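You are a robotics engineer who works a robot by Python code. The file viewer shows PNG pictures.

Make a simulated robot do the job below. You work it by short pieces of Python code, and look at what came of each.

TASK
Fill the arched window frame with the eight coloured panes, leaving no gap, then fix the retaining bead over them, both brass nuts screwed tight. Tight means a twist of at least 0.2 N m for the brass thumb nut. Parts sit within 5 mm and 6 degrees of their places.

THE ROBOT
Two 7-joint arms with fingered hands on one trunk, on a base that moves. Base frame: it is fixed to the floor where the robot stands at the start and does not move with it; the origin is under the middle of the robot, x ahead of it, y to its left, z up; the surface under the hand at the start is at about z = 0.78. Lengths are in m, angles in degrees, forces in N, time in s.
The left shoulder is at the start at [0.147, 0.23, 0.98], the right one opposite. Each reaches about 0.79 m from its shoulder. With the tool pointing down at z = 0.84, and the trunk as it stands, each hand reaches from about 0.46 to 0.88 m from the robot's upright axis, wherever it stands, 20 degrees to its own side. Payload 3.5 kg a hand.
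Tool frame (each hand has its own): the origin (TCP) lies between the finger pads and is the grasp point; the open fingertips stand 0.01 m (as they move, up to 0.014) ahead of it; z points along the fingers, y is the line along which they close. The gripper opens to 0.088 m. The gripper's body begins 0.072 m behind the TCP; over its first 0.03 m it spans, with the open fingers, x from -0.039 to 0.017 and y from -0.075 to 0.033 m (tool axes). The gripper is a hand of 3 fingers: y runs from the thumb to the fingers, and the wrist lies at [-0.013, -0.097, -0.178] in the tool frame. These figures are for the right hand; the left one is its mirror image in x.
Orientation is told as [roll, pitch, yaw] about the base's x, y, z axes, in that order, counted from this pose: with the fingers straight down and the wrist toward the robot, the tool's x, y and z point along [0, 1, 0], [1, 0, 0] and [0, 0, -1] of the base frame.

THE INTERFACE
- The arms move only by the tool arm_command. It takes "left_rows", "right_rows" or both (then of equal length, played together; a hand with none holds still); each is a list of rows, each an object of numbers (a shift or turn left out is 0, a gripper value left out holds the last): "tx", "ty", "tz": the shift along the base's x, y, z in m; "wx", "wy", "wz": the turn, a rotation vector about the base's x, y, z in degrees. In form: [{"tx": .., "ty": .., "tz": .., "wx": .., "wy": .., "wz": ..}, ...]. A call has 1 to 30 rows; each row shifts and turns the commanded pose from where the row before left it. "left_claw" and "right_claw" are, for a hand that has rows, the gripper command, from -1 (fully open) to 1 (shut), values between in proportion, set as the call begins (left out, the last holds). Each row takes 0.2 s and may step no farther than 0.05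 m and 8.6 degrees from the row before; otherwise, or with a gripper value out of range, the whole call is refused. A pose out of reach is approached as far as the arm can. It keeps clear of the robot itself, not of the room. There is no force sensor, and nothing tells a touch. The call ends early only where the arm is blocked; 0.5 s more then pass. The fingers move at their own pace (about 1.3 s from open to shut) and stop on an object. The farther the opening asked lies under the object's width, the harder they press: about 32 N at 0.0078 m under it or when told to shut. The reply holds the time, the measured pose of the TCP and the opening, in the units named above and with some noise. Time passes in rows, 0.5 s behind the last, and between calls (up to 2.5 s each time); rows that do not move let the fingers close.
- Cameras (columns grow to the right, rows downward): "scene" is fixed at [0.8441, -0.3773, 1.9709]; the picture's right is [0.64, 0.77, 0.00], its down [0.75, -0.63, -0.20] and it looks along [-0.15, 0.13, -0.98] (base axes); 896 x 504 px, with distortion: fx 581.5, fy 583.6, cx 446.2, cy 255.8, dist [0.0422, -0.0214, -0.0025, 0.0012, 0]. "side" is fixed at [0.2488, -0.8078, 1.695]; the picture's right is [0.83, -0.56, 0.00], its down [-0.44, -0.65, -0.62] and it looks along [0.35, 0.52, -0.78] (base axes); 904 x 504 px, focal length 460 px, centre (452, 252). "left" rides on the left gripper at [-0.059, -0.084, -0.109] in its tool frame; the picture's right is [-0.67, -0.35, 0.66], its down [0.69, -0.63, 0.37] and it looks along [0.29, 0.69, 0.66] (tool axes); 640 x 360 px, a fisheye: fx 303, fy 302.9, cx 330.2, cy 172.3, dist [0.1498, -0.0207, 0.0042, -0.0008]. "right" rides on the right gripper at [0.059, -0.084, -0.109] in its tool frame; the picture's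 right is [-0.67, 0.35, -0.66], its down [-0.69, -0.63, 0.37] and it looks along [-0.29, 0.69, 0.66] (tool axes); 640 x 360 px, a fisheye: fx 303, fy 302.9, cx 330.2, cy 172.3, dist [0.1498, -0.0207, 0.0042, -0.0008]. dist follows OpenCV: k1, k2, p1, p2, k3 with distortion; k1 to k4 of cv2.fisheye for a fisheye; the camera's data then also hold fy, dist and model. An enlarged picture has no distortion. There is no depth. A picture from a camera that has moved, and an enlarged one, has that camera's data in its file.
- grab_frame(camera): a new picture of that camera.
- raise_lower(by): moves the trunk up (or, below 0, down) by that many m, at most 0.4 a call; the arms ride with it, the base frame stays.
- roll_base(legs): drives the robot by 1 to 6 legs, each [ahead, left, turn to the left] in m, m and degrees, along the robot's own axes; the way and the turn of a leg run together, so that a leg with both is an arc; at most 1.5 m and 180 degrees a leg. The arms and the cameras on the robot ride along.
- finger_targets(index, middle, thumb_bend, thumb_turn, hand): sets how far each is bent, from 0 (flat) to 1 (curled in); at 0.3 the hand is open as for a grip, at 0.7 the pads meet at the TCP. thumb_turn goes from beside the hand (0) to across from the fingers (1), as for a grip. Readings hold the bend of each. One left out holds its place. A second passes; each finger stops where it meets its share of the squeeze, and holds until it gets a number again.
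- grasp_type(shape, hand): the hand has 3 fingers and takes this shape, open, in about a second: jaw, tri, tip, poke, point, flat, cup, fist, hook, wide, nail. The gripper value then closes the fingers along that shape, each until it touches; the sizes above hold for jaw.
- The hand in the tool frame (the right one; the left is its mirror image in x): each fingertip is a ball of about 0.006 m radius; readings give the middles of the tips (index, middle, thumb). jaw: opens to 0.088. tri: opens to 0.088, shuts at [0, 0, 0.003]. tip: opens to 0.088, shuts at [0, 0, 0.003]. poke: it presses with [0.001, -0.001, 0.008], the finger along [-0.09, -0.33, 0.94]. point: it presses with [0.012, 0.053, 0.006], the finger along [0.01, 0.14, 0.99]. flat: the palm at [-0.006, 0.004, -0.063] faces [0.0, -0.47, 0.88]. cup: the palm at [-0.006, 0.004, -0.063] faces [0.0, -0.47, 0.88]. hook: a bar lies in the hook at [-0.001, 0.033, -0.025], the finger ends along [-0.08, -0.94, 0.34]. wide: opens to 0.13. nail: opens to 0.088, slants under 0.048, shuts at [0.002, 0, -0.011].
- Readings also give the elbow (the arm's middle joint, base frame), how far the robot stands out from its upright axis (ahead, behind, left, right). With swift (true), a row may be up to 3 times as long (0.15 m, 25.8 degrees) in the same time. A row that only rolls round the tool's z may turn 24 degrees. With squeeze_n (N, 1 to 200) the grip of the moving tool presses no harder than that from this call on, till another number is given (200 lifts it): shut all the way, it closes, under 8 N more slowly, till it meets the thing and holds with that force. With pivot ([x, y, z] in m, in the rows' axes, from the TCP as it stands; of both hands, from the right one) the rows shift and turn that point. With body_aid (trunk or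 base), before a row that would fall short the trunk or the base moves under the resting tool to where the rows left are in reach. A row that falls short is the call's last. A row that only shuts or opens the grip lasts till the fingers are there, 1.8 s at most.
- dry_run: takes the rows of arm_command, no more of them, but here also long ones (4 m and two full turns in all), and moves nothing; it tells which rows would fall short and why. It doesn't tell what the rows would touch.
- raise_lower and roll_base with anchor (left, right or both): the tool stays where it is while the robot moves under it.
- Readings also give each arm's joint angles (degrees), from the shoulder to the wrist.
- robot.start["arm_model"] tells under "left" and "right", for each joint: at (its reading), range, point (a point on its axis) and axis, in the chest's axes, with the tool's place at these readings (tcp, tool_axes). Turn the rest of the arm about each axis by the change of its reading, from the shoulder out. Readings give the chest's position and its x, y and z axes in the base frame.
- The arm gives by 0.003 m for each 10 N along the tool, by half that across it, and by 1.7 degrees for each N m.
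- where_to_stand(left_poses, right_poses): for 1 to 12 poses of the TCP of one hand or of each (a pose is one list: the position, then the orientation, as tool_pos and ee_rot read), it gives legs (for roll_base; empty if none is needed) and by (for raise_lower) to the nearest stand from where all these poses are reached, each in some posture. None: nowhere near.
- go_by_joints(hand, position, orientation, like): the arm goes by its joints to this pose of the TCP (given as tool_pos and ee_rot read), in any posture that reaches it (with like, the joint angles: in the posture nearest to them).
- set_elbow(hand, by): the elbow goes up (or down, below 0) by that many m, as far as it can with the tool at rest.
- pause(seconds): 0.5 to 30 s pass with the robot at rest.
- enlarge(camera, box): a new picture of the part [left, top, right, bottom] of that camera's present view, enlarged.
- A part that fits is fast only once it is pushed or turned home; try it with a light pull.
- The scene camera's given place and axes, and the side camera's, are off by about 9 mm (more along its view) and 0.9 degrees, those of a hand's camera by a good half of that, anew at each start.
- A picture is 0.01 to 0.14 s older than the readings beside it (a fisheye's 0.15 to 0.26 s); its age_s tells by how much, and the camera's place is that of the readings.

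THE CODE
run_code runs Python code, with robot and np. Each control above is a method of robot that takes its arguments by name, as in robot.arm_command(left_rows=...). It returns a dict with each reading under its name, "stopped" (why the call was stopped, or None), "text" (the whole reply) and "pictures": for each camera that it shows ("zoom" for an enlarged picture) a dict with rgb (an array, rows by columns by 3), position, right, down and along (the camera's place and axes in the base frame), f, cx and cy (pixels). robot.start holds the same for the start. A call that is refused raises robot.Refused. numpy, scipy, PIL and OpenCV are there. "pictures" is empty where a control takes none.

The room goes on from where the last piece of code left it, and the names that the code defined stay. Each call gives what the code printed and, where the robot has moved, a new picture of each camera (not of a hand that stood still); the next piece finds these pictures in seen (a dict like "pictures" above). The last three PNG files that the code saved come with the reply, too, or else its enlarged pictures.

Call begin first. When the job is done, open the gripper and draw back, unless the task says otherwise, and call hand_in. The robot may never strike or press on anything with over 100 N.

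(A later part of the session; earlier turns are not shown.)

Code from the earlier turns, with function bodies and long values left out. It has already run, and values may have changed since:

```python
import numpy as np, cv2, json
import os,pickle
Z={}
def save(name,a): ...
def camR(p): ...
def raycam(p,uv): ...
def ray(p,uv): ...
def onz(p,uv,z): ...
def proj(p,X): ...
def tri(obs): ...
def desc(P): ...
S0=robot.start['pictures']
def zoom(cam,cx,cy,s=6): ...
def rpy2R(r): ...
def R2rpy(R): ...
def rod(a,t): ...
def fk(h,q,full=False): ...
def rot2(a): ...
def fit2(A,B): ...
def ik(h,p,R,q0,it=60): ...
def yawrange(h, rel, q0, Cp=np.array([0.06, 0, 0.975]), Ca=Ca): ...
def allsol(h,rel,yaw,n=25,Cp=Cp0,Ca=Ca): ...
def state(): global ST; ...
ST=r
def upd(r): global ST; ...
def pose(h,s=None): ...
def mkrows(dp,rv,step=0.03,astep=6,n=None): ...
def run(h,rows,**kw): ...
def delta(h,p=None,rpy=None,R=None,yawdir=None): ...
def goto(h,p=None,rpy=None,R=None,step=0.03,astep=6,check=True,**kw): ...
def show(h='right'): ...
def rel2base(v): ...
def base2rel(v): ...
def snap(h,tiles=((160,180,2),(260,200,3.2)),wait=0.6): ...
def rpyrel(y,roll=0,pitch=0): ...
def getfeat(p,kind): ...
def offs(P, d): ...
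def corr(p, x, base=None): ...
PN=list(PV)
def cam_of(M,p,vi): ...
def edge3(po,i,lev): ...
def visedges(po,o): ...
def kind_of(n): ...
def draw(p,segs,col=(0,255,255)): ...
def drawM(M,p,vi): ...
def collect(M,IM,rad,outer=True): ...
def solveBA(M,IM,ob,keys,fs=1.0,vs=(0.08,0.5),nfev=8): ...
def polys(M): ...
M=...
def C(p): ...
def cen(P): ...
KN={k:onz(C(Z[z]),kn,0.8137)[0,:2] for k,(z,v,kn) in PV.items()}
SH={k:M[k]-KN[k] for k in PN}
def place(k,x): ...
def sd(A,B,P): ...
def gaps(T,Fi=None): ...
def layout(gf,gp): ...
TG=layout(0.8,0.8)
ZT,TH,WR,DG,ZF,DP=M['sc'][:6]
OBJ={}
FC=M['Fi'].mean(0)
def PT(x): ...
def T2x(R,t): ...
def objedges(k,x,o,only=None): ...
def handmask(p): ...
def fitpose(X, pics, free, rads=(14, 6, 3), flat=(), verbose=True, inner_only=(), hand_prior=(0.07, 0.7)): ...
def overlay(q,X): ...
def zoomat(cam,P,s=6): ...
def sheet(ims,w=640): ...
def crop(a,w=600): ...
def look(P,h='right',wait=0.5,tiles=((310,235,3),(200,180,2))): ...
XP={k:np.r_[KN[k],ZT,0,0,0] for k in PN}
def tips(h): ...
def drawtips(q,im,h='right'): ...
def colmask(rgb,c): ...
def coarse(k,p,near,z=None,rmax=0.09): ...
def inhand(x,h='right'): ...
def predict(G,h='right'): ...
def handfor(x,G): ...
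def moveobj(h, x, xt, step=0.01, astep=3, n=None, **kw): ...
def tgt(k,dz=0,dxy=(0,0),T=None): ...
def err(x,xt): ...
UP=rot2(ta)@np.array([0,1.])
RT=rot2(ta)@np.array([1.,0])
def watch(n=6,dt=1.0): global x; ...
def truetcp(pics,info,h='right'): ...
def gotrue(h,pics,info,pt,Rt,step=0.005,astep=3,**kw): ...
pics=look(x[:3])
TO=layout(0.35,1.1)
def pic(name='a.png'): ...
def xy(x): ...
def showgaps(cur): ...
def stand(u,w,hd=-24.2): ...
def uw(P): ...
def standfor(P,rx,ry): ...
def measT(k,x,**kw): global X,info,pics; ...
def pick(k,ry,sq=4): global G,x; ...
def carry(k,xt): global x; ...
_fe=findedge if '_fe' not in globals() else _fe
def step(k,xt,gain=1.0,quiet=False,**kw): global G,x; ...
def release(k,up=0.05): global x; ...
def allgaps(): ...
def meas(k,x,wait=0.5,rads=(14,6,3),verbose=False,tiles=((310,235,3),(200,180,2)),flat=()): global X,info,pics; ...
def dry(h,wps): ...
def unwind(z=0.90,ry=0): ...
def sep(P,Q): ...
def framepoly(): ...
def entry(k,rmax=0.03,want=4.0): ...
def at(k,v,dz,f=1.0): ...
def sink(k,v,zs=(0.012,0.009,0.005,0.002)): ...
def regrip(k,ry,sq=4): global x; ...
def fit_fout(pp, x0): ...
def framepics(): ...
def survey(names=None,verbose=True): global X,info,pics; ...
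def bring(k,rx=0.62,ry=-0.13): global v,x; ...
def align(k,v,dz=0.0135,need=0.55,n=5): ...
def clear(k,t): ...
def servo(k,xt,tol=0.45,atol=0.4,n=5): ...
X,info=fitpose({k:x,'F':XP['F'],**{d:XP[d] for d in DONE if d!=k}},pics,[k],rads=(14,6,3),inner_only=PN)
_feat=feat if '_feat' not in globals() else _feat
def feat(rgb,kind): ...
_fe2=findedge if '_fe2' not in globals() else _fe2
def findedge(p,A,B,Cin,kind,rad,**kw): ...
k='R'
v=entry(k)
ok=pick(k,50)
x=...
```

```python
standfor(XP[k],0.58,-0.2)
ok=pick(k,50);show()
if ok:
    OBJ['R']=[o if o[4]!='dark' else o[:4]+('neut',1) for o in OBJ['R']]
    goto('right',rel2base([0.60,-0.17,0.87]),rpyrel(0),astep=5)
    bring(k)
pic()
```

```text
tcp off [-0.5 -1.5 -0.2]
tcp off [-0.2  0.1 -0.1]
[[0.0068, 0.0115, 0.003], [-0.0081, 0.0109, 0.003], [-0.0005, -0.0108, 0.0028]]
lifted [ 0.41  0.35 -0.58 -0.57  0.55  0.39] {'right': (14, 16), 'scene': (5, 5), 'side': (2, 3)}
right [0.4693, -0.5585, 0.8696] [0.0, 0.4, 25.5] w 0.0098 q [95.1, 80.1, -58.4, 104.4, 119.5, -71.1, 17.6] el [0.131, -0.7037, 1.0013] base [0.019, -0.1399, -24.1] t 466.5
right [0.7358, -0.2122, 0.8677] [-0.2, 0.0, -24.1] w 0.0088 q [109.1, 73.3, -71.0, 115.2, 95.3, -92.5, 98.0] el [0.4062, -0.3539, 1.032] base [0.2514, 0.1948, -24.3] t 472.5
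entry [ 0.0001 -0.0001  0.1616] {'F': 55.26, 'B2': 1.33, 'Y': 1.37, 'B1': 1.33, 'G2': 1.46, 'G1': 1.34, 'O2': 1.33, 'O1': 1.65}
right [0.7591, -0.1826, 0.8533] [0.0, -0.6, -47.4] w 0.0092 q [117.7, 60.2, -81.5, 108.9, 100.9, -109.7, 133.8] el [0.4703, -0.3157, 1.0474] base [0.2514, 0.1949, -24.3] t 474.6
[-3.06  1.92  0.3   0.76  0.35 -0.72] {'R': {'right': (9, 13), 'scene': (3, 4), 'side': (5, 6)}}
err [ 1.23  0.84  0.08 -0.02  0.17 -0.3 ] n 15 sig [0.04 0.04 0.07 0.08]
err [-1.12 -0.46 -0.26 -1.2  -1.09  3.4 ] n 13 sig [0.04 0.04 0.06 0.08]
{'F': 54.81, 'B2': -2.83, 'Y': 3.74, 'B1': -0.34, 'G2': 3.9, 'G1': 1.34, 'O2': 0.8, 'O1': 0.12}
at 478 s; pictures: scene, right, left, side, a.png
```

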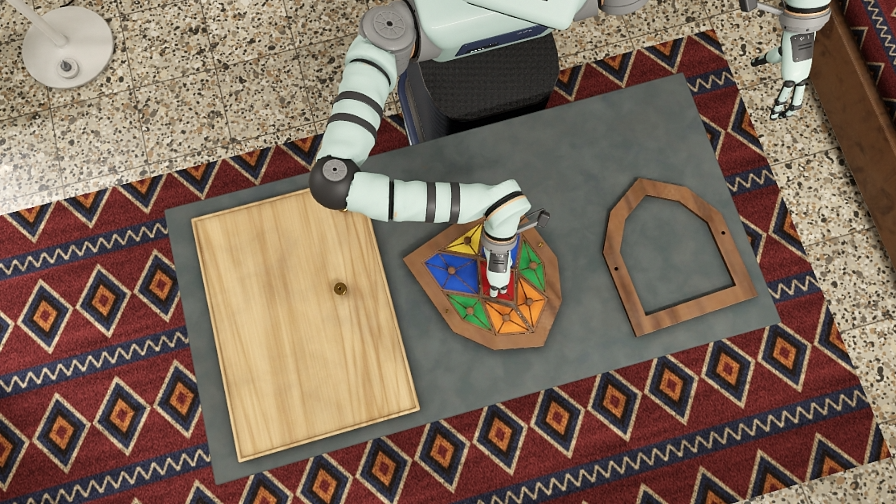

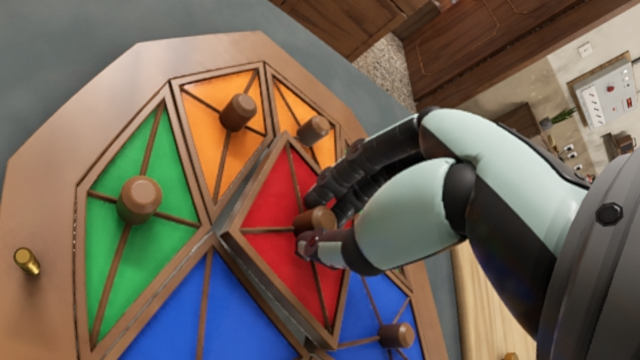

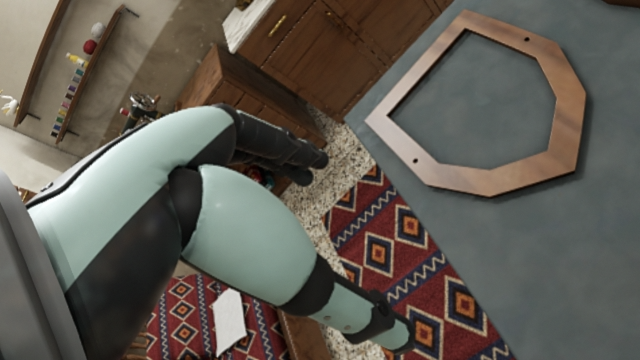

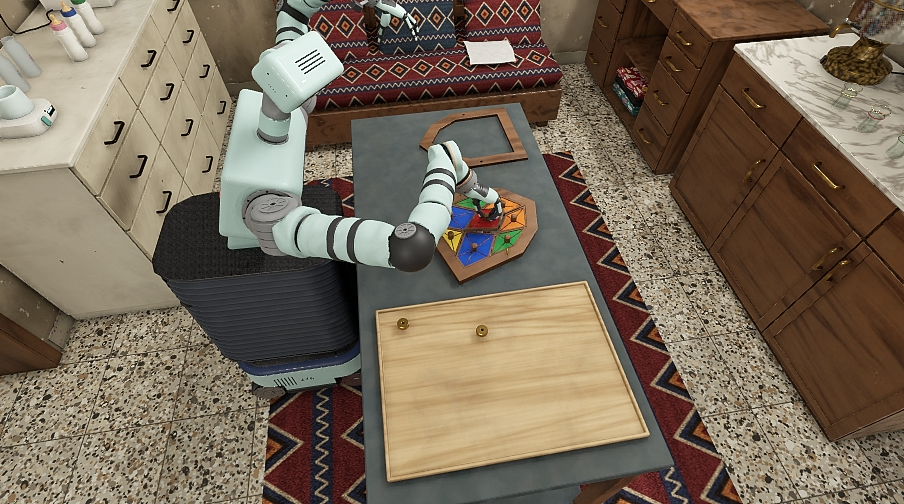

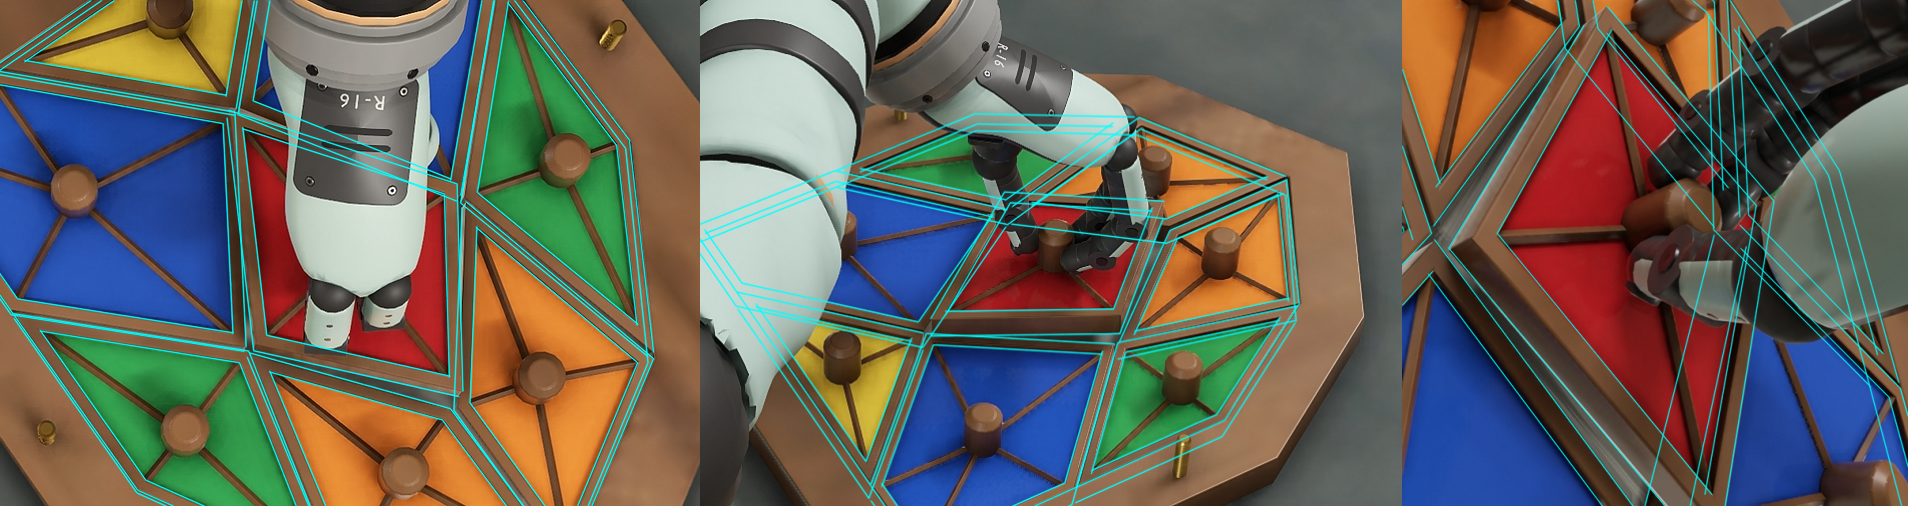

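```python
x=meas(k,x)
if align(k,v,need=0.7,n=7) and sink(k,v,(0.0105,0.007,0.003)):
    print(servo(k,at(k,v,0.0),tol=0.6,atol=0.6))
print(clear(k,xy(x)),err(x,at(k,v,0)));pic()
```

```text
err [-0.06 -0.36  0.19 -0.36  0.28  0.13] n 15 sig [0.04 0.04 0.06 0.07]
    {'F': 55.18, 'B2': 0.89, 'Y': 1.72, 'B1': 1.56, 'G2': 1.77, 'G1': 1.02, 'O2': 1.16, 'O1': 1.85}
err [-0.21 -0.24  0.6  -0.04  0.12  0.12] n 16 sig [0.04 0.03 0.06 0.07]
    0.0105 {'F': 55.37, 'B2': 0.9, 'Y': 1.51, 'B1': 1.38, 'G2': 1.77, 'G1': 1.21, 'O2': 1.34, 'O1': 1.88}
err [-0.47  0.85  0.76  0.23 -0.52 -0.06] n 17 sig [0.04 0.04 0.06 0.07]
    0.007 {'F': 55.33, 'B2': 1.77, 'Y': 1.39, 'B1': 0.38, 'G2': 1.07, 'G1': 2.34, 'O2': 2.25, 'O1': 1.39}
err [-0.43  0.56  0.1   0.26  0.33  0.07] n 14 sig [0.04 0.04 0.06 0.07]
    0.003 {'F': 55.36, 'B2': 1.44, 'Y': 1.13, 'B1': 0.6, 'G2': 1.31, 'G1': 2.01, 'O2': 2.08, 'O1': 1.47}
err [-0.03 -0.03  0.87 -0.05 -0.03  0.02] n 14 sig [0.04 0.04 0.05 0.08]
True
{'F': 55.29, 'B2': 1.27, 'Y': 1.39, 'B1': 1.32, 'G2': 1.48, 'G1': 1.33, 'O2': 1.34, 'O1': 1.67} [-0.03 -0.03  0.87 -0.05 -0.03  0.02]
at 485 s; pictures: scene, right, side, a.png
```

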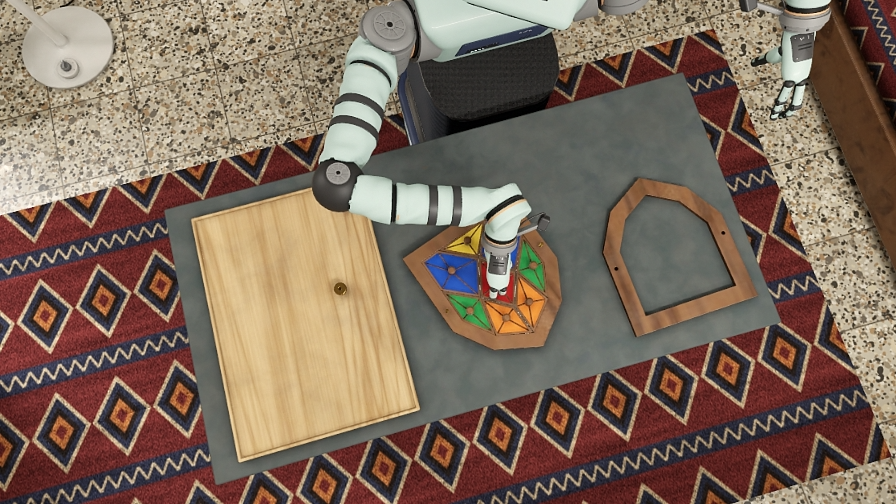

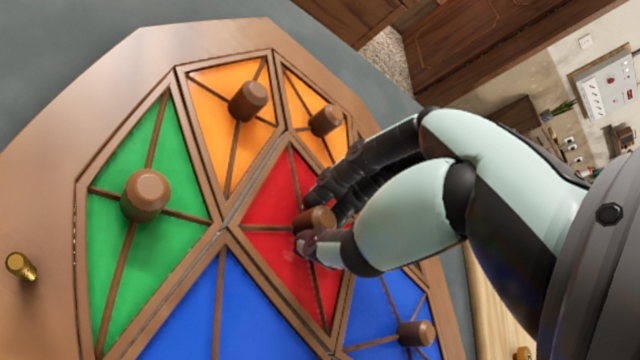

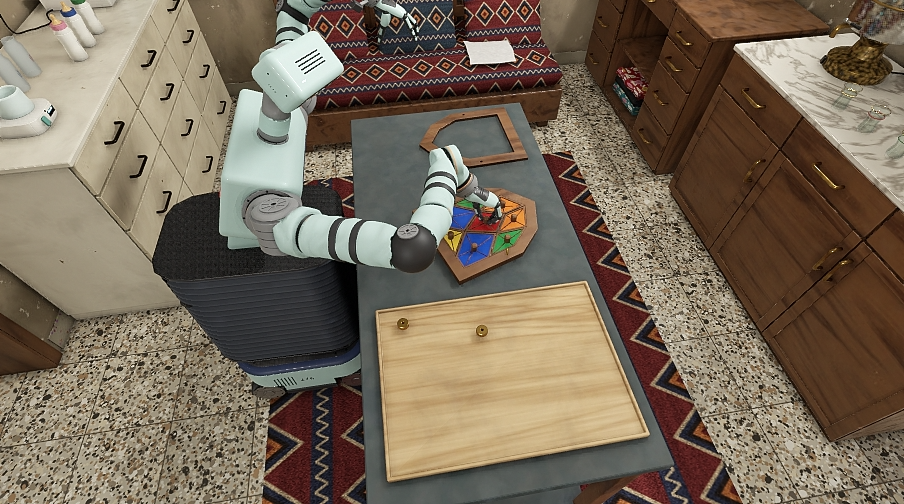

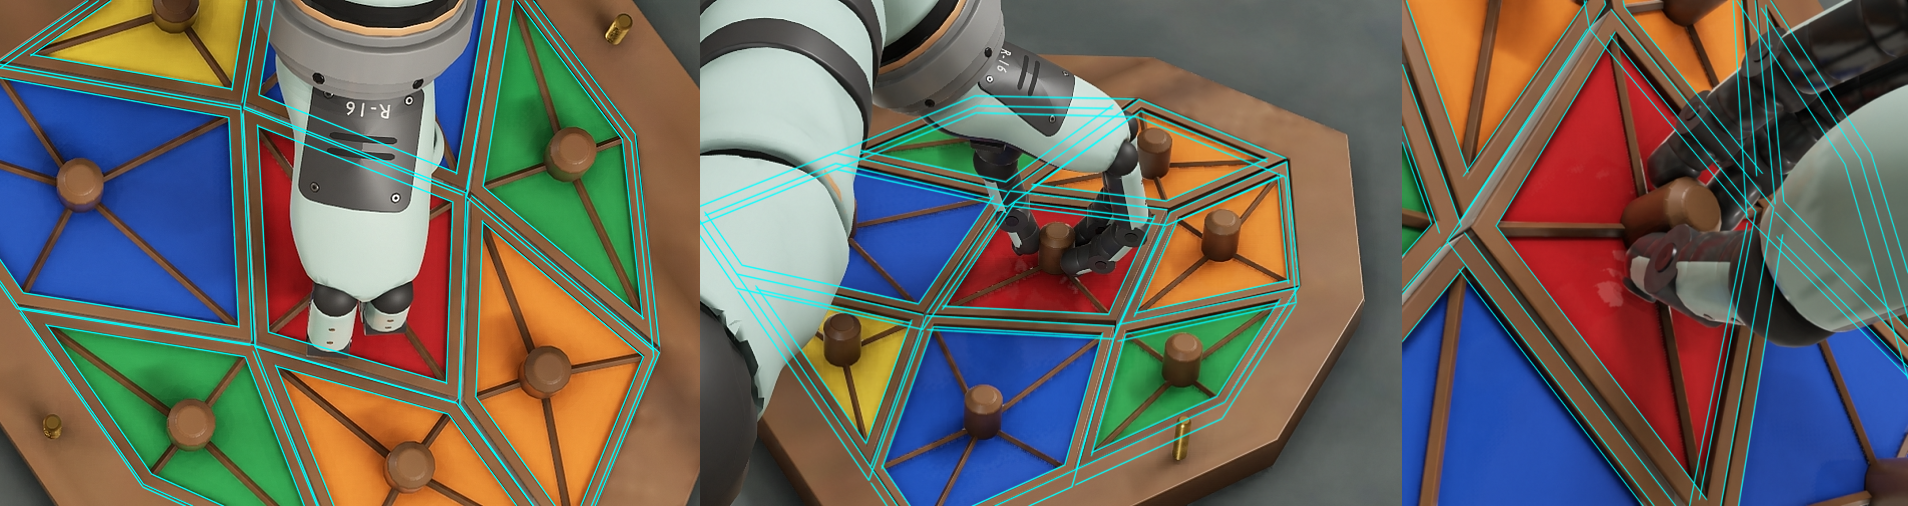

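```python
run('right',mkrows([0,0,-0.0006],[0,0,0],n=1))
release(k);unwind(0.93)
goto('right',rel2base([0.52,-0.42,0.98]),rpyrel(0))
survey()
pickle.dump((M,SH,KN,TG,TO,XP),open('M.pkl','wb'))
SP={}
for nm,P in(('L',[0.775,-0.058,0.81]),('R',[0.755,-0.30,0.81])):
    SP[nm]=[zoomat('scene',P),zoomat('side',P)]
def mag(p,P,r=40,s=8):
    u=np.round(proj(C(p),P)[0]).astype(int);a=p['rgb'][u[1]-r:u[1]+r,u[0]-r:u[0]+r];print('origin',u-r)
    return cv2.resize(a,None,fx=s,fy=s,interpolation=cv2.INTER_CUBIC)
save('a.png',np.vstack([np.hstack([mag(p,P,45,6) for p in SP[nm]]) for nm,P in(('L',[0.775,-0.062,0.81]),('R',[0.755,-0.302,0.81]))]))
save('b.png',zoomat('side',np.r_[FC,0.8],5)['rgb'])
```

```text
released [0.37 0.26 0.3  0.69 0.37 1.77]
B2 moved [ 0.01  0.03 -0.03  0.18  0.18  0.04] to target [-0.52 -0.61  0.3   0.19  0.35 -0.05] {'scene': (17, 20), 'side': (6, 8)}
Y moved [ 0.57 -0.78  4.23 -0.02 -1.64 -0.07] to target [-0.1  -0.9   4.52 -0.13 -1.4  -0.06] {'scene': (9, 9), 'side': (0, 0)}
B1 moved [-0.01  0.   -0.01  0.04  0.02  0.02] to target [-0.62  0.43  0.29  0.02  0.3  -0.01] {'scene': (14, 14), 'side': (8, 8)}
G2 moved [-0.01 -0.    0.   -0.02 -0.   -0.01] to target [-0.45  0.79  0.15 -0.08  0.05  0.47] {'scene': (13, 16), 'side': (8, 8)}
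G1 moved [-0.01 -0.    0.   -0.03 -0.01 -0.  ] to target [ 0.14 -0.71  0.28 -0.19  0.05 -0.14] {'scene': (15, 15), 'side': (10, 10)}
O2 moved [-0.01  0.01  0.01  0.01 -0.01 -0.01] to target [-0.   -0.78  0.2  -0.1   0.23  0.64] {'scene': (14, 17), 'side': (10, 10)}
O1 moved [-0.   -0.01  0.03 -0.05  0.12  0.05] to target [ 0.61  0.65  0.29 -0.3   0.2  -0.03] {'scene': (13, 14), 'side': (8, 10)}
R moved [ 0.1   0.05 -0.2   0.95  0.41  0.29] to target [0.3  0.32 0.1  1.64 0.77 2.06] {'scene': (17, 25), 'side': (4, 10)}
frame shift [ 0.0341 -0.0306  0.0039] (16, np.float64(0.12199366266945266), [0, 1, 2, 3, 6])
origin [397 219]
origin [418 214]
origin [402 213]
origin [413 211]
at 495 s; pictures: scene, right, side, a.png, b.png
```

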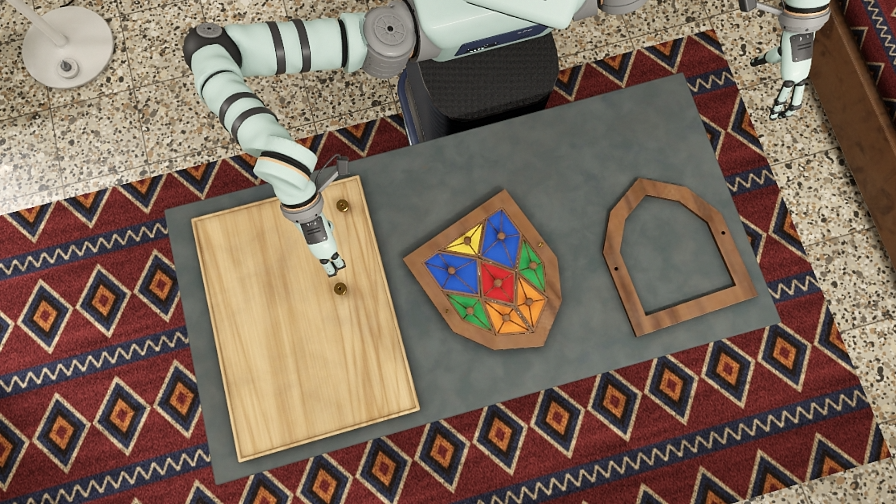

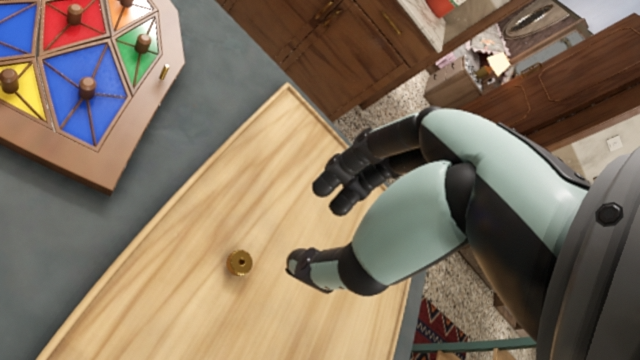

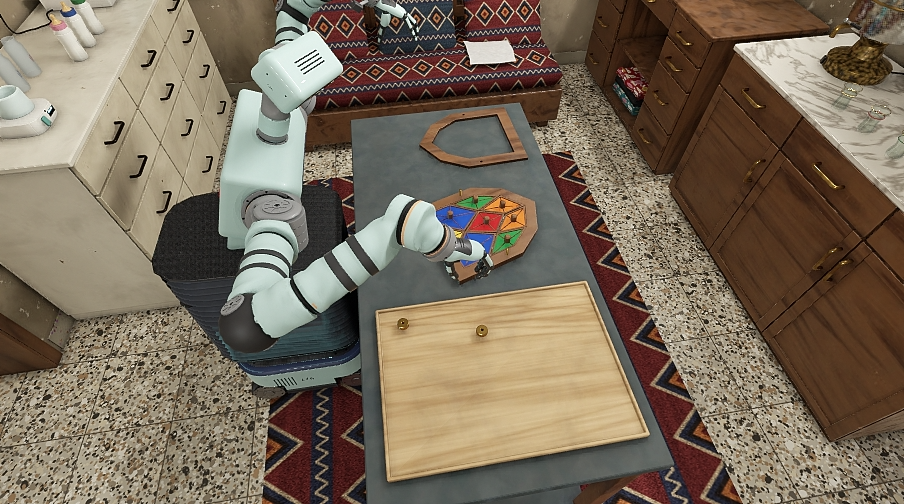

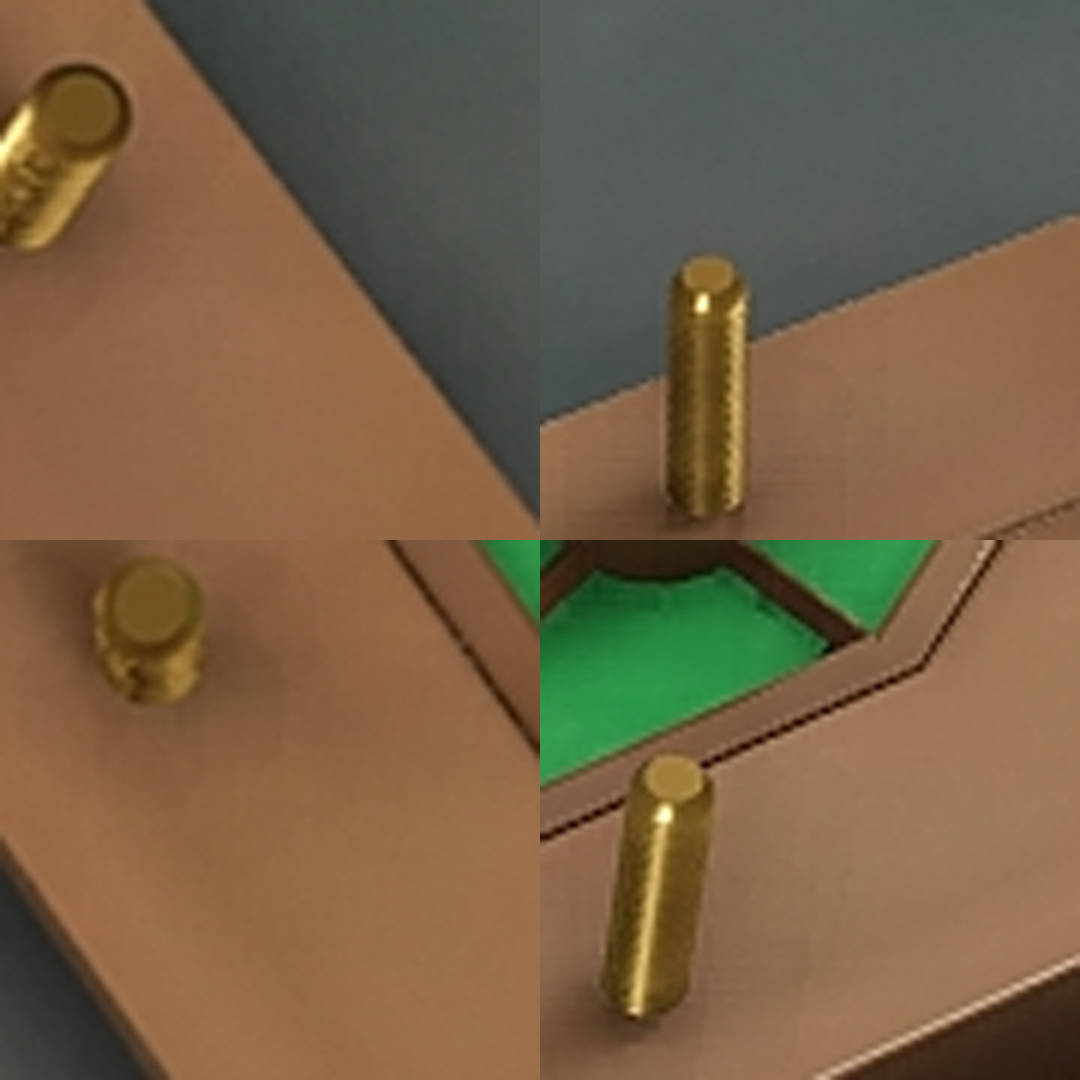

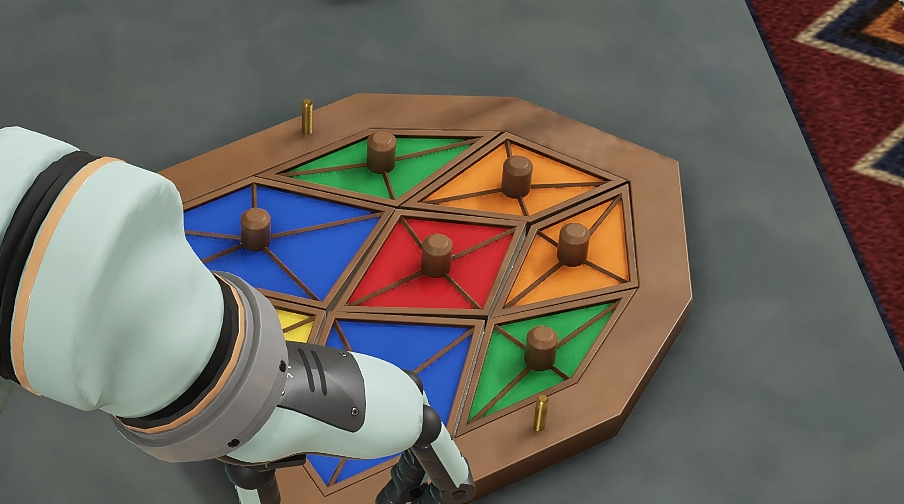

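```python
SL,e1=tri([(C(SP['L'][0]),(409.75,236.9)),(C(SP['L'][1]),(445.6,259.25))]);SR,e2=tri([(C(SP['R'][0]),(427.25,223.25)),(C(SP['R'][1]),(434.75,250.1))])
print(SL,e1,SR,e2,np.linalg.norm(SL-SR))
F0=(M['Fi'][0]+M['Fi'][6])/2;RT=(M['Fi'][6]-M['Fi'][0]);RT/=np.linalg.norm(RT);UP=np.array([-RT[1],RT[0]]);AF=np.degrees(np.arctan2(RT[1],RT[0]))
tof=lambda P:(np.atleast_2d(P)[:,:2]-F0)@np.array([RT,UP]).T
print(AF,tof(SL),tof(SR),tof(M['Fi']))
for d in PN:print(d,tof(XP[d]))
def zvert(p,top,zt,bot):
    X_=onz(C(p),top,zt)[0];zs=np.linspace(0.76,0.81,501);u=proj(C(p),np.c_[np.tile(X_[:2],(501,1)),zs]);return zs[np.linalg.norm(u-bot,axis=1).argmin()]
print('table',zvert(Z['s3'],(773,369),0.7894,(772,383)),zvert(Z['s3'],(419,421),0.7894,(419,435)),zvert(Z['sd_f2'],(345,427),ZF,(345,451)))
print('sofa',[uw(p) for p in onz(C(dict(S0['side'],cam='side')),[(345,148),(555,127)],0.0)],[uw(p) for p in onz(C(dict(S0['scene'],cam='scene')),[(785,15),(893,235)],0.3)])
print('table corners',[uw(p) for p in onz(C(dict(S0['scene'],cam='scene')),[(165,211),(684,73),(780,322),(215,484)],0.779)])
Fl=tof(M['Fi']);Fl=(Fl+Fl[::-1]*[-1,1])/2
BO=offs(Fl,-0.0273);BI=offs(Fl,0.0055)
def area(P):Q=np.roll(P,-1,0);return -0.5*np.sum(P[:,0]*Q[:,1]-P[:,1]*Q[:,0])
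BC=(cen(BO)*area(BO)-cen(BI)*area(BI))/(area(BO)-area(BI));print('com',BC,area(BO)-area(BI))
t,tr,e=fit2(BO,np.roll(M['Bo'],3,0));print(t,tr,e)
print('holes',(np.array([[0.9806,0.2406],[0.8963,0.0221]])-tr)@rot2(t))
print([uw(p) for p in M['Bo']],[uw(p) for p in M['Fo']])
```

```text
[ 0.7619 -0.0673  0.821 ] [4.345092545027392e-05, 4.3653123563690825e-05] [ 0.7431 -0.3004  0.8207] [6.516266432891352e-05, 6.279096804639725e-05] 0.23389143485854794
-94.6522235293607 [[-0.117   0.1138]] [[0.1169 0.114 ]] [[-0.1027 -0.    ]
 [-0.1028  0.1459]
 [-0.0646  0.2093]
 [-0.0002  0.2476]
 [ 0.0644  0.2094]
 [ 0.1026  0.146 ]
 [ 0.1027 -0.    ]]
Y [[-0.0001  0.021 ]]
B1 [[-0.0617  0.0509]]
R [[0.     0.1252]]
B2 [[0.0622 0.0524]]
O1 [[-0.0283  0.1932]]
G1 [[0.0792 0.1398]]
G2 [[-0.0788  0.1387]]
O2 [[0.0279 0.1922]]
table 0.7805 0.7803 0.7801
sofa [array([0.2759, 1.5151]), array([1.5085, 1.5041])] [array([0.136, 1.306]), array([0.876 , 1.3395])]
table corners [array([ 0.437 , -0.4852]), array([0.4325, 0.6725]), array([0.9962, 0.6705]), array([ 0.9992, -0.4851])]
com [0.     0.1017] 0.028700007324779307
68.80651182038943 [1.0442 0.0902] [0.0002 0.0002 0.0003 0.0003 0.     0.     0.0001]
holes [[ 0.1172  0.1137]
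 [-0.1169  0.1133]]
[array([0.6356, 0.4965]), array([0.6811, 0.5836]), array([0.7543, 0.6334]), array([0.9349, 0.6432]), array([0.9492, 0.3835]), array([0.7683, 0.3739]), array([0.69  , 0.4155])] [array([0.5849, 0.2169]), array([0.755 , 0.2779]), array([0.8418, 0.2603]), array([0.9173, 0.1978]), array([0.8986, 0.1015]), array([0.8427, 0.033 ]), array([ 0.6723, -0.0279])]
at 495 s; pictures: none, as the robot has not moved
```

```python
src=r'''
ZB=0.7894;TB=0.0094;ZTAB=0.780
def objedges(k,x,o,only=None):
    R,t=PT(x);ol=R.T@(o-t);out=[]
    for j,(P,zt,zb,sg,kind,sign) in enumerate(OBJ[k]):
        for i,lev,A,B,Cc in visedges((P,zt,zt if zb is None else zb,sg),ol):
            if zb is None and lev: continue
            if kind=='wood':   # split long edges
                n=max(1,int(round(np.linalg.norm(B-A)/0.06)));off=Cc-(A+B)/2
                for a in range(n):
                    A2=A+(B-A)*a/n;B2=A+(B-A)*(a+1)/n;out.append((A2,B2,(A2+B2)/2+off,kind,sign))
            else: out.append((A,B,Cc,kind,sign))
    return out
_feat2=feat if '_feat2' not in globals() else _feat2
def feat(rgb,kind):
    if kind=='wood':
        a=rgb.astype(np.float32);R,G,B=a[...,0],a[...,1],a[...,2]
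        c1=R-1.52*G;c2=B-0.66*G
        return -np.minimum(np.hypot(c1,c2),70)
    return _feat2(rgb,kind)
OBJ['BD']=[(BO-BC,0,None,1,'wood',1),(BI-BC,0,None,-1,'wood',-1)]
HOLES=np.array([[-0.117,0.1139],[0.117,0.1139]])-BC
def bpt(x,p,z=0):
    R,t=PT(x);return R@np.r_[np.array(p)-BC,z]+t
def lookB(x,wait=0.5):
    if wait: upd(robot.pause(seconds=wait))
    return [zoomat('scene',bpt(x,p),4) for p in((-0.1,0.04),(0.1,0.04),(-0.07,0.19),(0.07,0.19))]+[zoomat('side',bpt(x,p),5) for p in((-0.06,0.11),(0.06,0.11))]+[zoomat('scene',x[:3],2.4)]
def measB(x,rads=(16,8,4,3),flat=False,wait=0.5,verbose=True):
    global pics,info,X
    pics=lookB(x,wait);X,info=fitpose({'BD':x},pics,['BD'],rads=rads,flat=['BD'] if flat else (),verbose=verbose);return X['BD']
def picB(): save('a.png',np.vstack([overlay(info['cams'][i],X)[:504,:896] for i in(6,4)]))
'''
open('lib10.py','w').write(src);exec(src)
xb=np.r_[tr+rot2(t)@BC,ZB,0,0,t];print(xb)
XBT=np.r_[F0+rot2(AF)@BC,ZF+TB,0,0,AF]
for p in (Z['z3'],Z['s3']): print(p['rgb'][int(proj(C(p),bpt(xb,(0,-0.011)))[0,1]),int(proj(C(p),bpt(xb,(0,-0.011)))[0,0])])
xb=measB(xb);picB()
BM=(BO+BI)/2
def railpt(i,f): 
    A,B=BM[i],BM[(i+1)%7];e=(B-A)/np.linalg.norm(B-A);return A+f*(B-A),np.degrees(np.arctan2(e[0],-e[1]))
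for i in range(7):
    p,a=railpt(i,0.5);print(i,p,round(a,1),uw(bpt(xb,p)),round((a+xb[5]+24.3+90)%180-90,1))
```

```text
[ 0.9494  0.1269  0.7894  0.      0.     68.8065]
[156 113  80]
[150 111  80]
fit BD [948.9  127.67 789.27] [-0.2   0.   68.78] sig [0.04 0.05 0.07 0.02 0.03 0.02] {'scene': (42, 49), 'side': (28, 28)}
0 [-0.1136  0.069 ] -180.0 [0.851  0.3952] -86.9
1 [-0.093   0.1831] 148.9 [0.736  0.4096] 62.0
2 [-0.0362  0.2388] 120.7 [0.6773 0.4633] 33.8
3 [0.0362 0.2388] 59.3 [0.6734 0.5356] -27.6
4 [0.093  0.1831] 31.1 [0.726  0.5953] -55.8
5 [0.1136 0.069 ] -0.0 [0.8388 0.6221] -86.9
6 [ 0.     -0.0109] -90.0 [0.9247 0.5129] 3.1
at 495 s; pictures: scene, side, a.png
```

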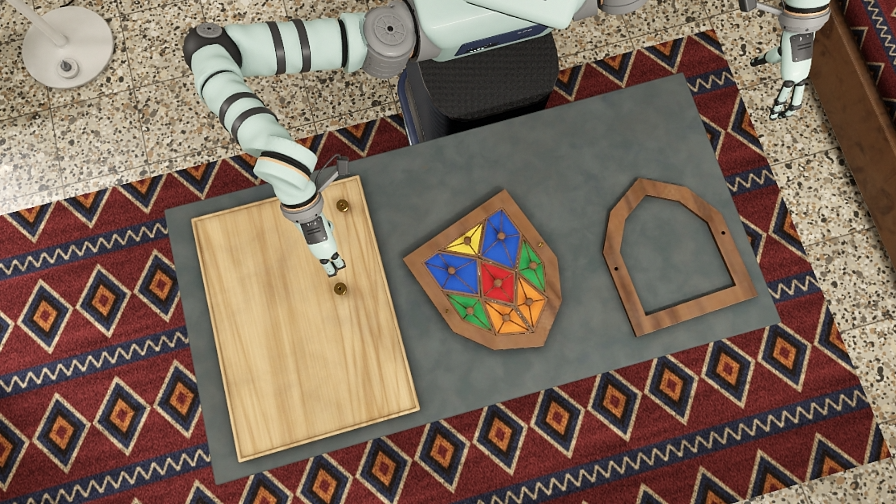

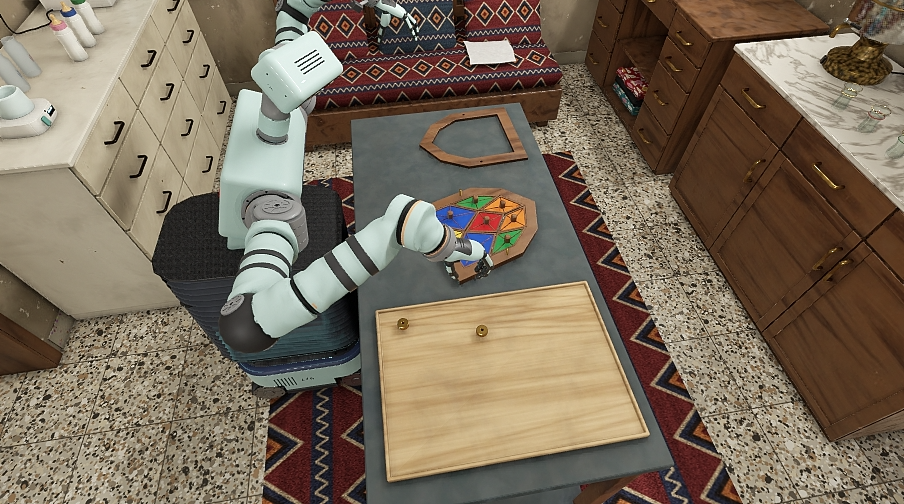

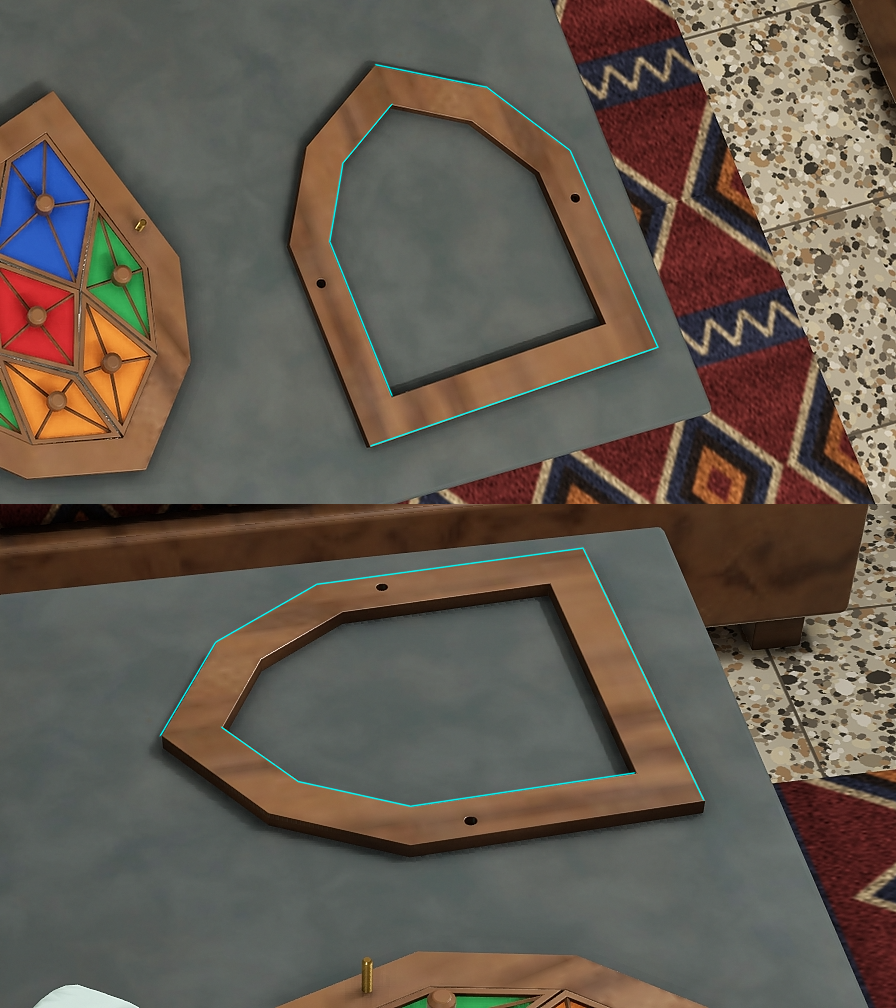

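```python
stand(0.15,0.34);show('left')
r=upd(robot.grasp_type(shape='tri',hand='left'));run('left',[dict(tx=0)],left_claw=-0.2);print(ST['left_fingertips'])
def railpose(xb,i,f,near):
    p,a=railpt(i,f);yaw=a+xb[5];yaw=near+(yaw-near+90)%180-90
    return bpt(xb,p),yaw
P,yaw=railpose(xb,2,0.5,10);print(P,yaw)
r=upd(robot.go_by_joints(hand='left',position=[P[0],P[1],0.90],orientation=[0,0,float(yaw)],like=[120,60,-82,110,105,-110,135]));show('left')
goto('left',np.r_[P[:2],0.83],[0,0,yaw],step=0.015);show('left')
xb2=measB(xb,flat=True);print(err(xb2,xb))
if np.abs(err(xb2,xb)).max()<1.5:
    goto('left',np.r_[P[:2],0.80],[0,0,yaw],step=0.008);show('left');print(tips('left'))
def handpics(h,tiles=((310,235,3),)):
    upd(robot.pause(seconds=0.4));p=pose(h)[0]
    pp=[zoomat('scene',p),zoomat('side',p)]+[zoom(h,*t) for t in (tiles if h=='right' else [(640-a+20,b,c) for a,b,c in tiles])]
    save('a.png',sheet([crop(drawtips(C(q) if q['cam'] in M else q,q['rgb'].copy(),h),600) for q in pp]));return pp
pp=handpics('left')
```

```text
left [0.8459, 0.3897, 1.0448] [0.1, 0.0, -24.4] w 0.0876 q [134.9, 116.3, -69.4, 119.4, 137.7, -109.5, 71.3] el [0.6449, 0.659, 1.0683] base [0.2802, 0.2487, -24.4] t 497.6
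[[-0.0066, 0.0321, 0.0041], [0.0073, 0.0324, 0.0028], [-0.0004, -0.0333, 0.0034]]
[0.808  0.1435 0.7892] 9.492212454725177
left [0.8081, 0.1422, 0.9] [0.1, -0.1, 9.7] w 0.0537 q [137.9, 61.1, -92.0, 122.4, 124.4, -119.6, 161.9] el [0.7783, 0.4174, 1.1236] base [0.2802, 0.2488, -24.4] t 502.6
left [0.808, 0.1433, 0.8311] [0.0, -0.1, 9.6] w 0.0537 q [127.7, 58.2, -93.2, 125.5, 113.5, -117.5, 167.3] el [0.7962, 0.4043, 1.0812] base [0.2803, 0.2487, -24.4] t 504.0
fit BD [948.93 127.68 789.27] [-0.21  0.   68.78] sig [0.03 0.03 0.01 0.01 0.01 0.02] {'scene': (40, 46), 'side': (24, 24)}
[ 0.03  0.01  0.   -0.    0.   -0.01]
left [0.8068, 0.1446, 0.7996] [0.0, 0.3, 9.0] w 0.0537 q [123.5, 57.1, -94.5, 126.2, 107.8, -115.6, 168.2] el [0.8042, 0.4026, 1.0629] base [0.2802, 0.2487, -24.4] t 505.7
[[0.8395 0.1431 0.7953]
 [0.8376 0.1569 0.7966]
 [0.774  0.139  0.7964]]
Traceback (most recent call last):
  File "code59", line 16, in <module>
    pp=handpics('left')
  File "code59", line 13, in handpics
    upd(robot.pause(seconds=0.4));p=pose(h)[0]
        ~~~~~~~~~~~^^^^^^^^^^^^^
Refused: 0.4 is not a number from 0.5 to 30
at 506 s; pictures: scene, right, left, side, 1392_zoom.png, 1393_zoom.png, 1394_zoom.png
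```

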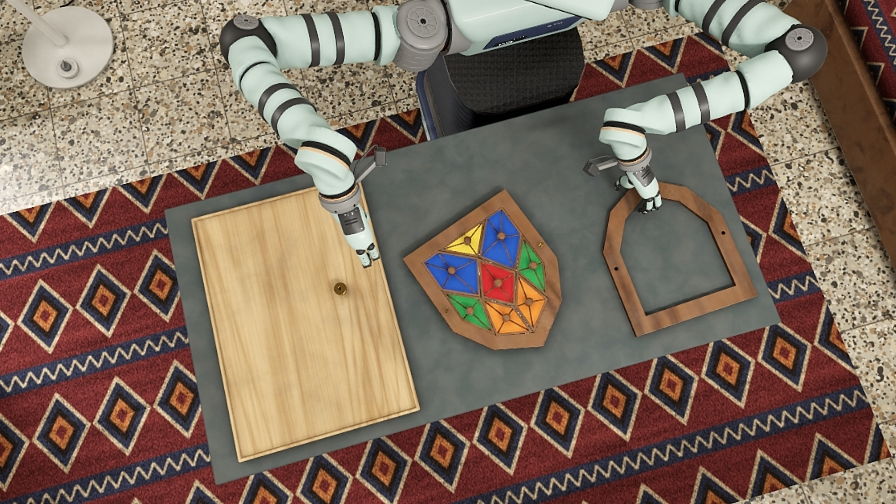

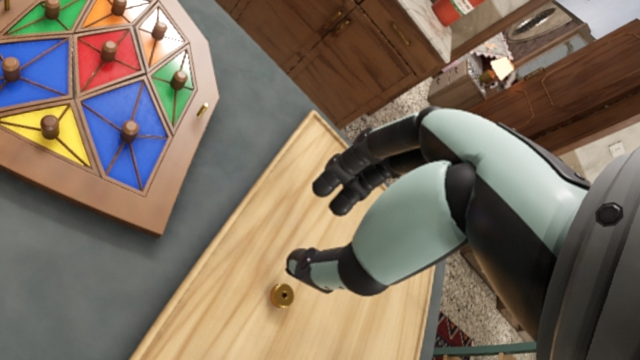

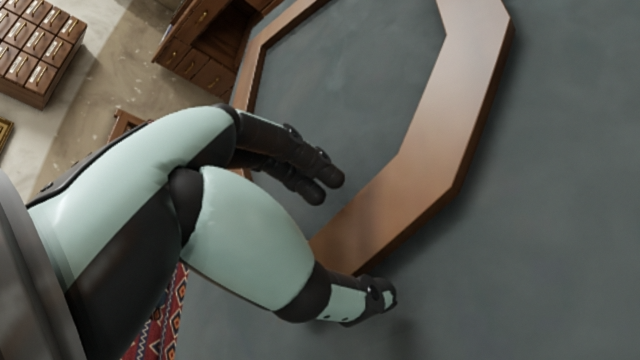

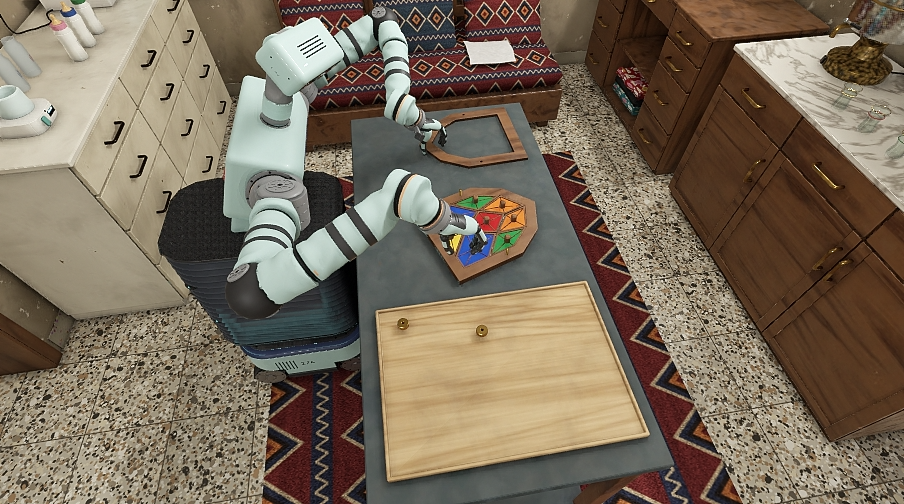

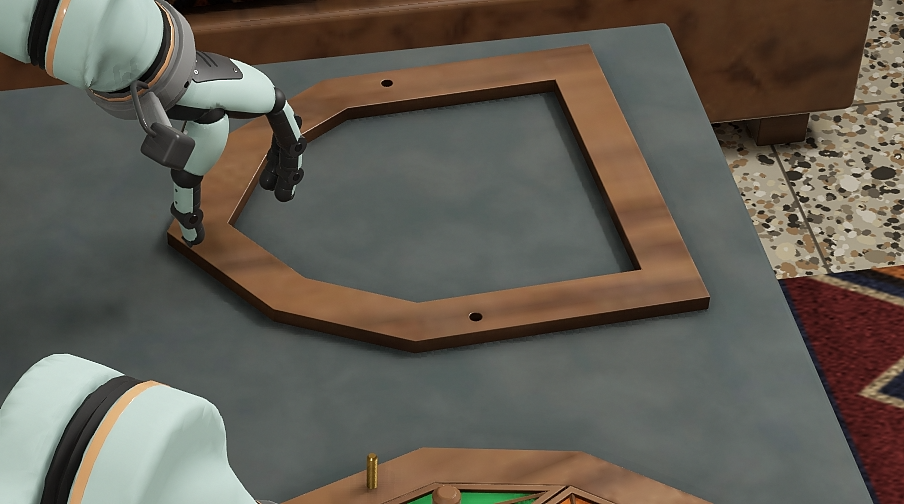

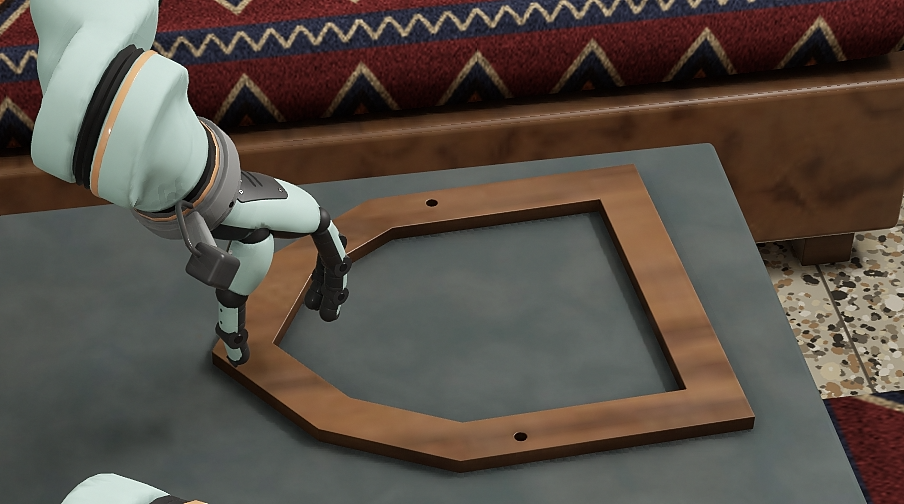

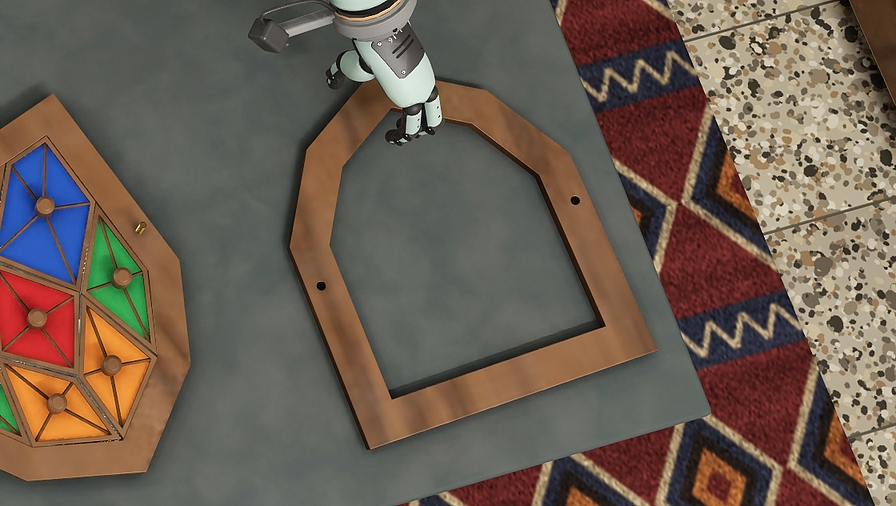

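```python
def handpics(h,tiles=((310,235,3),)):
    upd(robot.pause(seconds=0.5));p=pose(h)[0]
    pp=[zoomat('scene',p),zoomat('side',p)]+[zoom(h,*t) for t in (tiles if h=='right' else [(640-a+20,b,c) for a,b,c in tiles])]
    save('b.png',sheet([crop(drawtips(C(q) if q['cam'] in M else q,q['rgb'].copy(),h),600) for q in pp]));return pp
goto('left',np.r_[P[:2],0.7895],[0,0,yaw],step=0.003);show('left');print(tips('left'))
run('left',[dict(tx=0)]*6,left_claw=1,squeeze_n=20);show('left');print(ST['left_fingertips'])
xb=measB(xb)
run('left',mkrows([0,0,0.012],[0,0,0],0.003));show('left');print(ST['left_fingertips'])
xb1=measB(xb+[0,0,0.005,0,0,0],rads=(25,16,8,4,3));picB()
print([round(bpt(xb1,p)[2],4) for p in((-0.036,0.239),(-0.13,-0.027),(0.13,-0.027))])
pp=handpics('left')
```

```text
left [0.8086, 0.1431, 0.7899] [-0.3, -0.1, 9.6] w 0.0538 q [122.4, 56.2, -95.3, 125.8, 105.9, -115.3, 169.4] el [0.808, 0.3959, 1.0565] base [0.2802, 0.2487, -24.4] t 506.9
[[0.8414 0.1419 0.7859]
 [0.8393 0.1557 0.7871]
 [0.7758 0.1371 0.7864]]
left [0.8085, 0.1433, 0.7895] [-0.2, -0.2, 9.7] w 0.0268 q [122.6, 56.1, -95.4, 125.6, 106.2, -115.4, 169.5] el [0.806, 0.3957, 1.0571] base [0.2802, 0.2487, -24.4] t 508.6
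[[-0.0086, 0.0194, 0.0039], [0.0071, 0.0196, 0.0027], [0.0003, -0.022, 0.0034]]
fit BD [947.38 127.76 789.43] [-0.2   0.07 68.98] sig [0.04 0.05 0.08 0.03 0.04 0.02] {'scene': (39, 43), 'side': (24, 24)}
left [0.8094, 0.1428, 0.7999] [-0.1, 0.3, 9.8] w 0.0224 q [123.9, 56.8, -94.9, 125.5, 108.1, -115.5, 168.4] el [0.8025, 0.4004, 1.066] base [0.2802, 0.2487, -24.4] t 510.4
[[-0.008, 0.0185, 0.0048], [0.0065, 0.0176, 0.0025], [0.0002, -0.0205, 0.003]]
fit BD [947.24 127.4  794.12] [ 0.54  2.01 68.77] sig [0.04 0.05 0.08 0.03 0.04 0.02] {'scene': (39, 43), 'side': (23, 24)}
[np.float64(0.7992), np.float64(0.79), np.float64(0.789)]
at 511 s; pictures: scene, left, side, a.png, b.png
```

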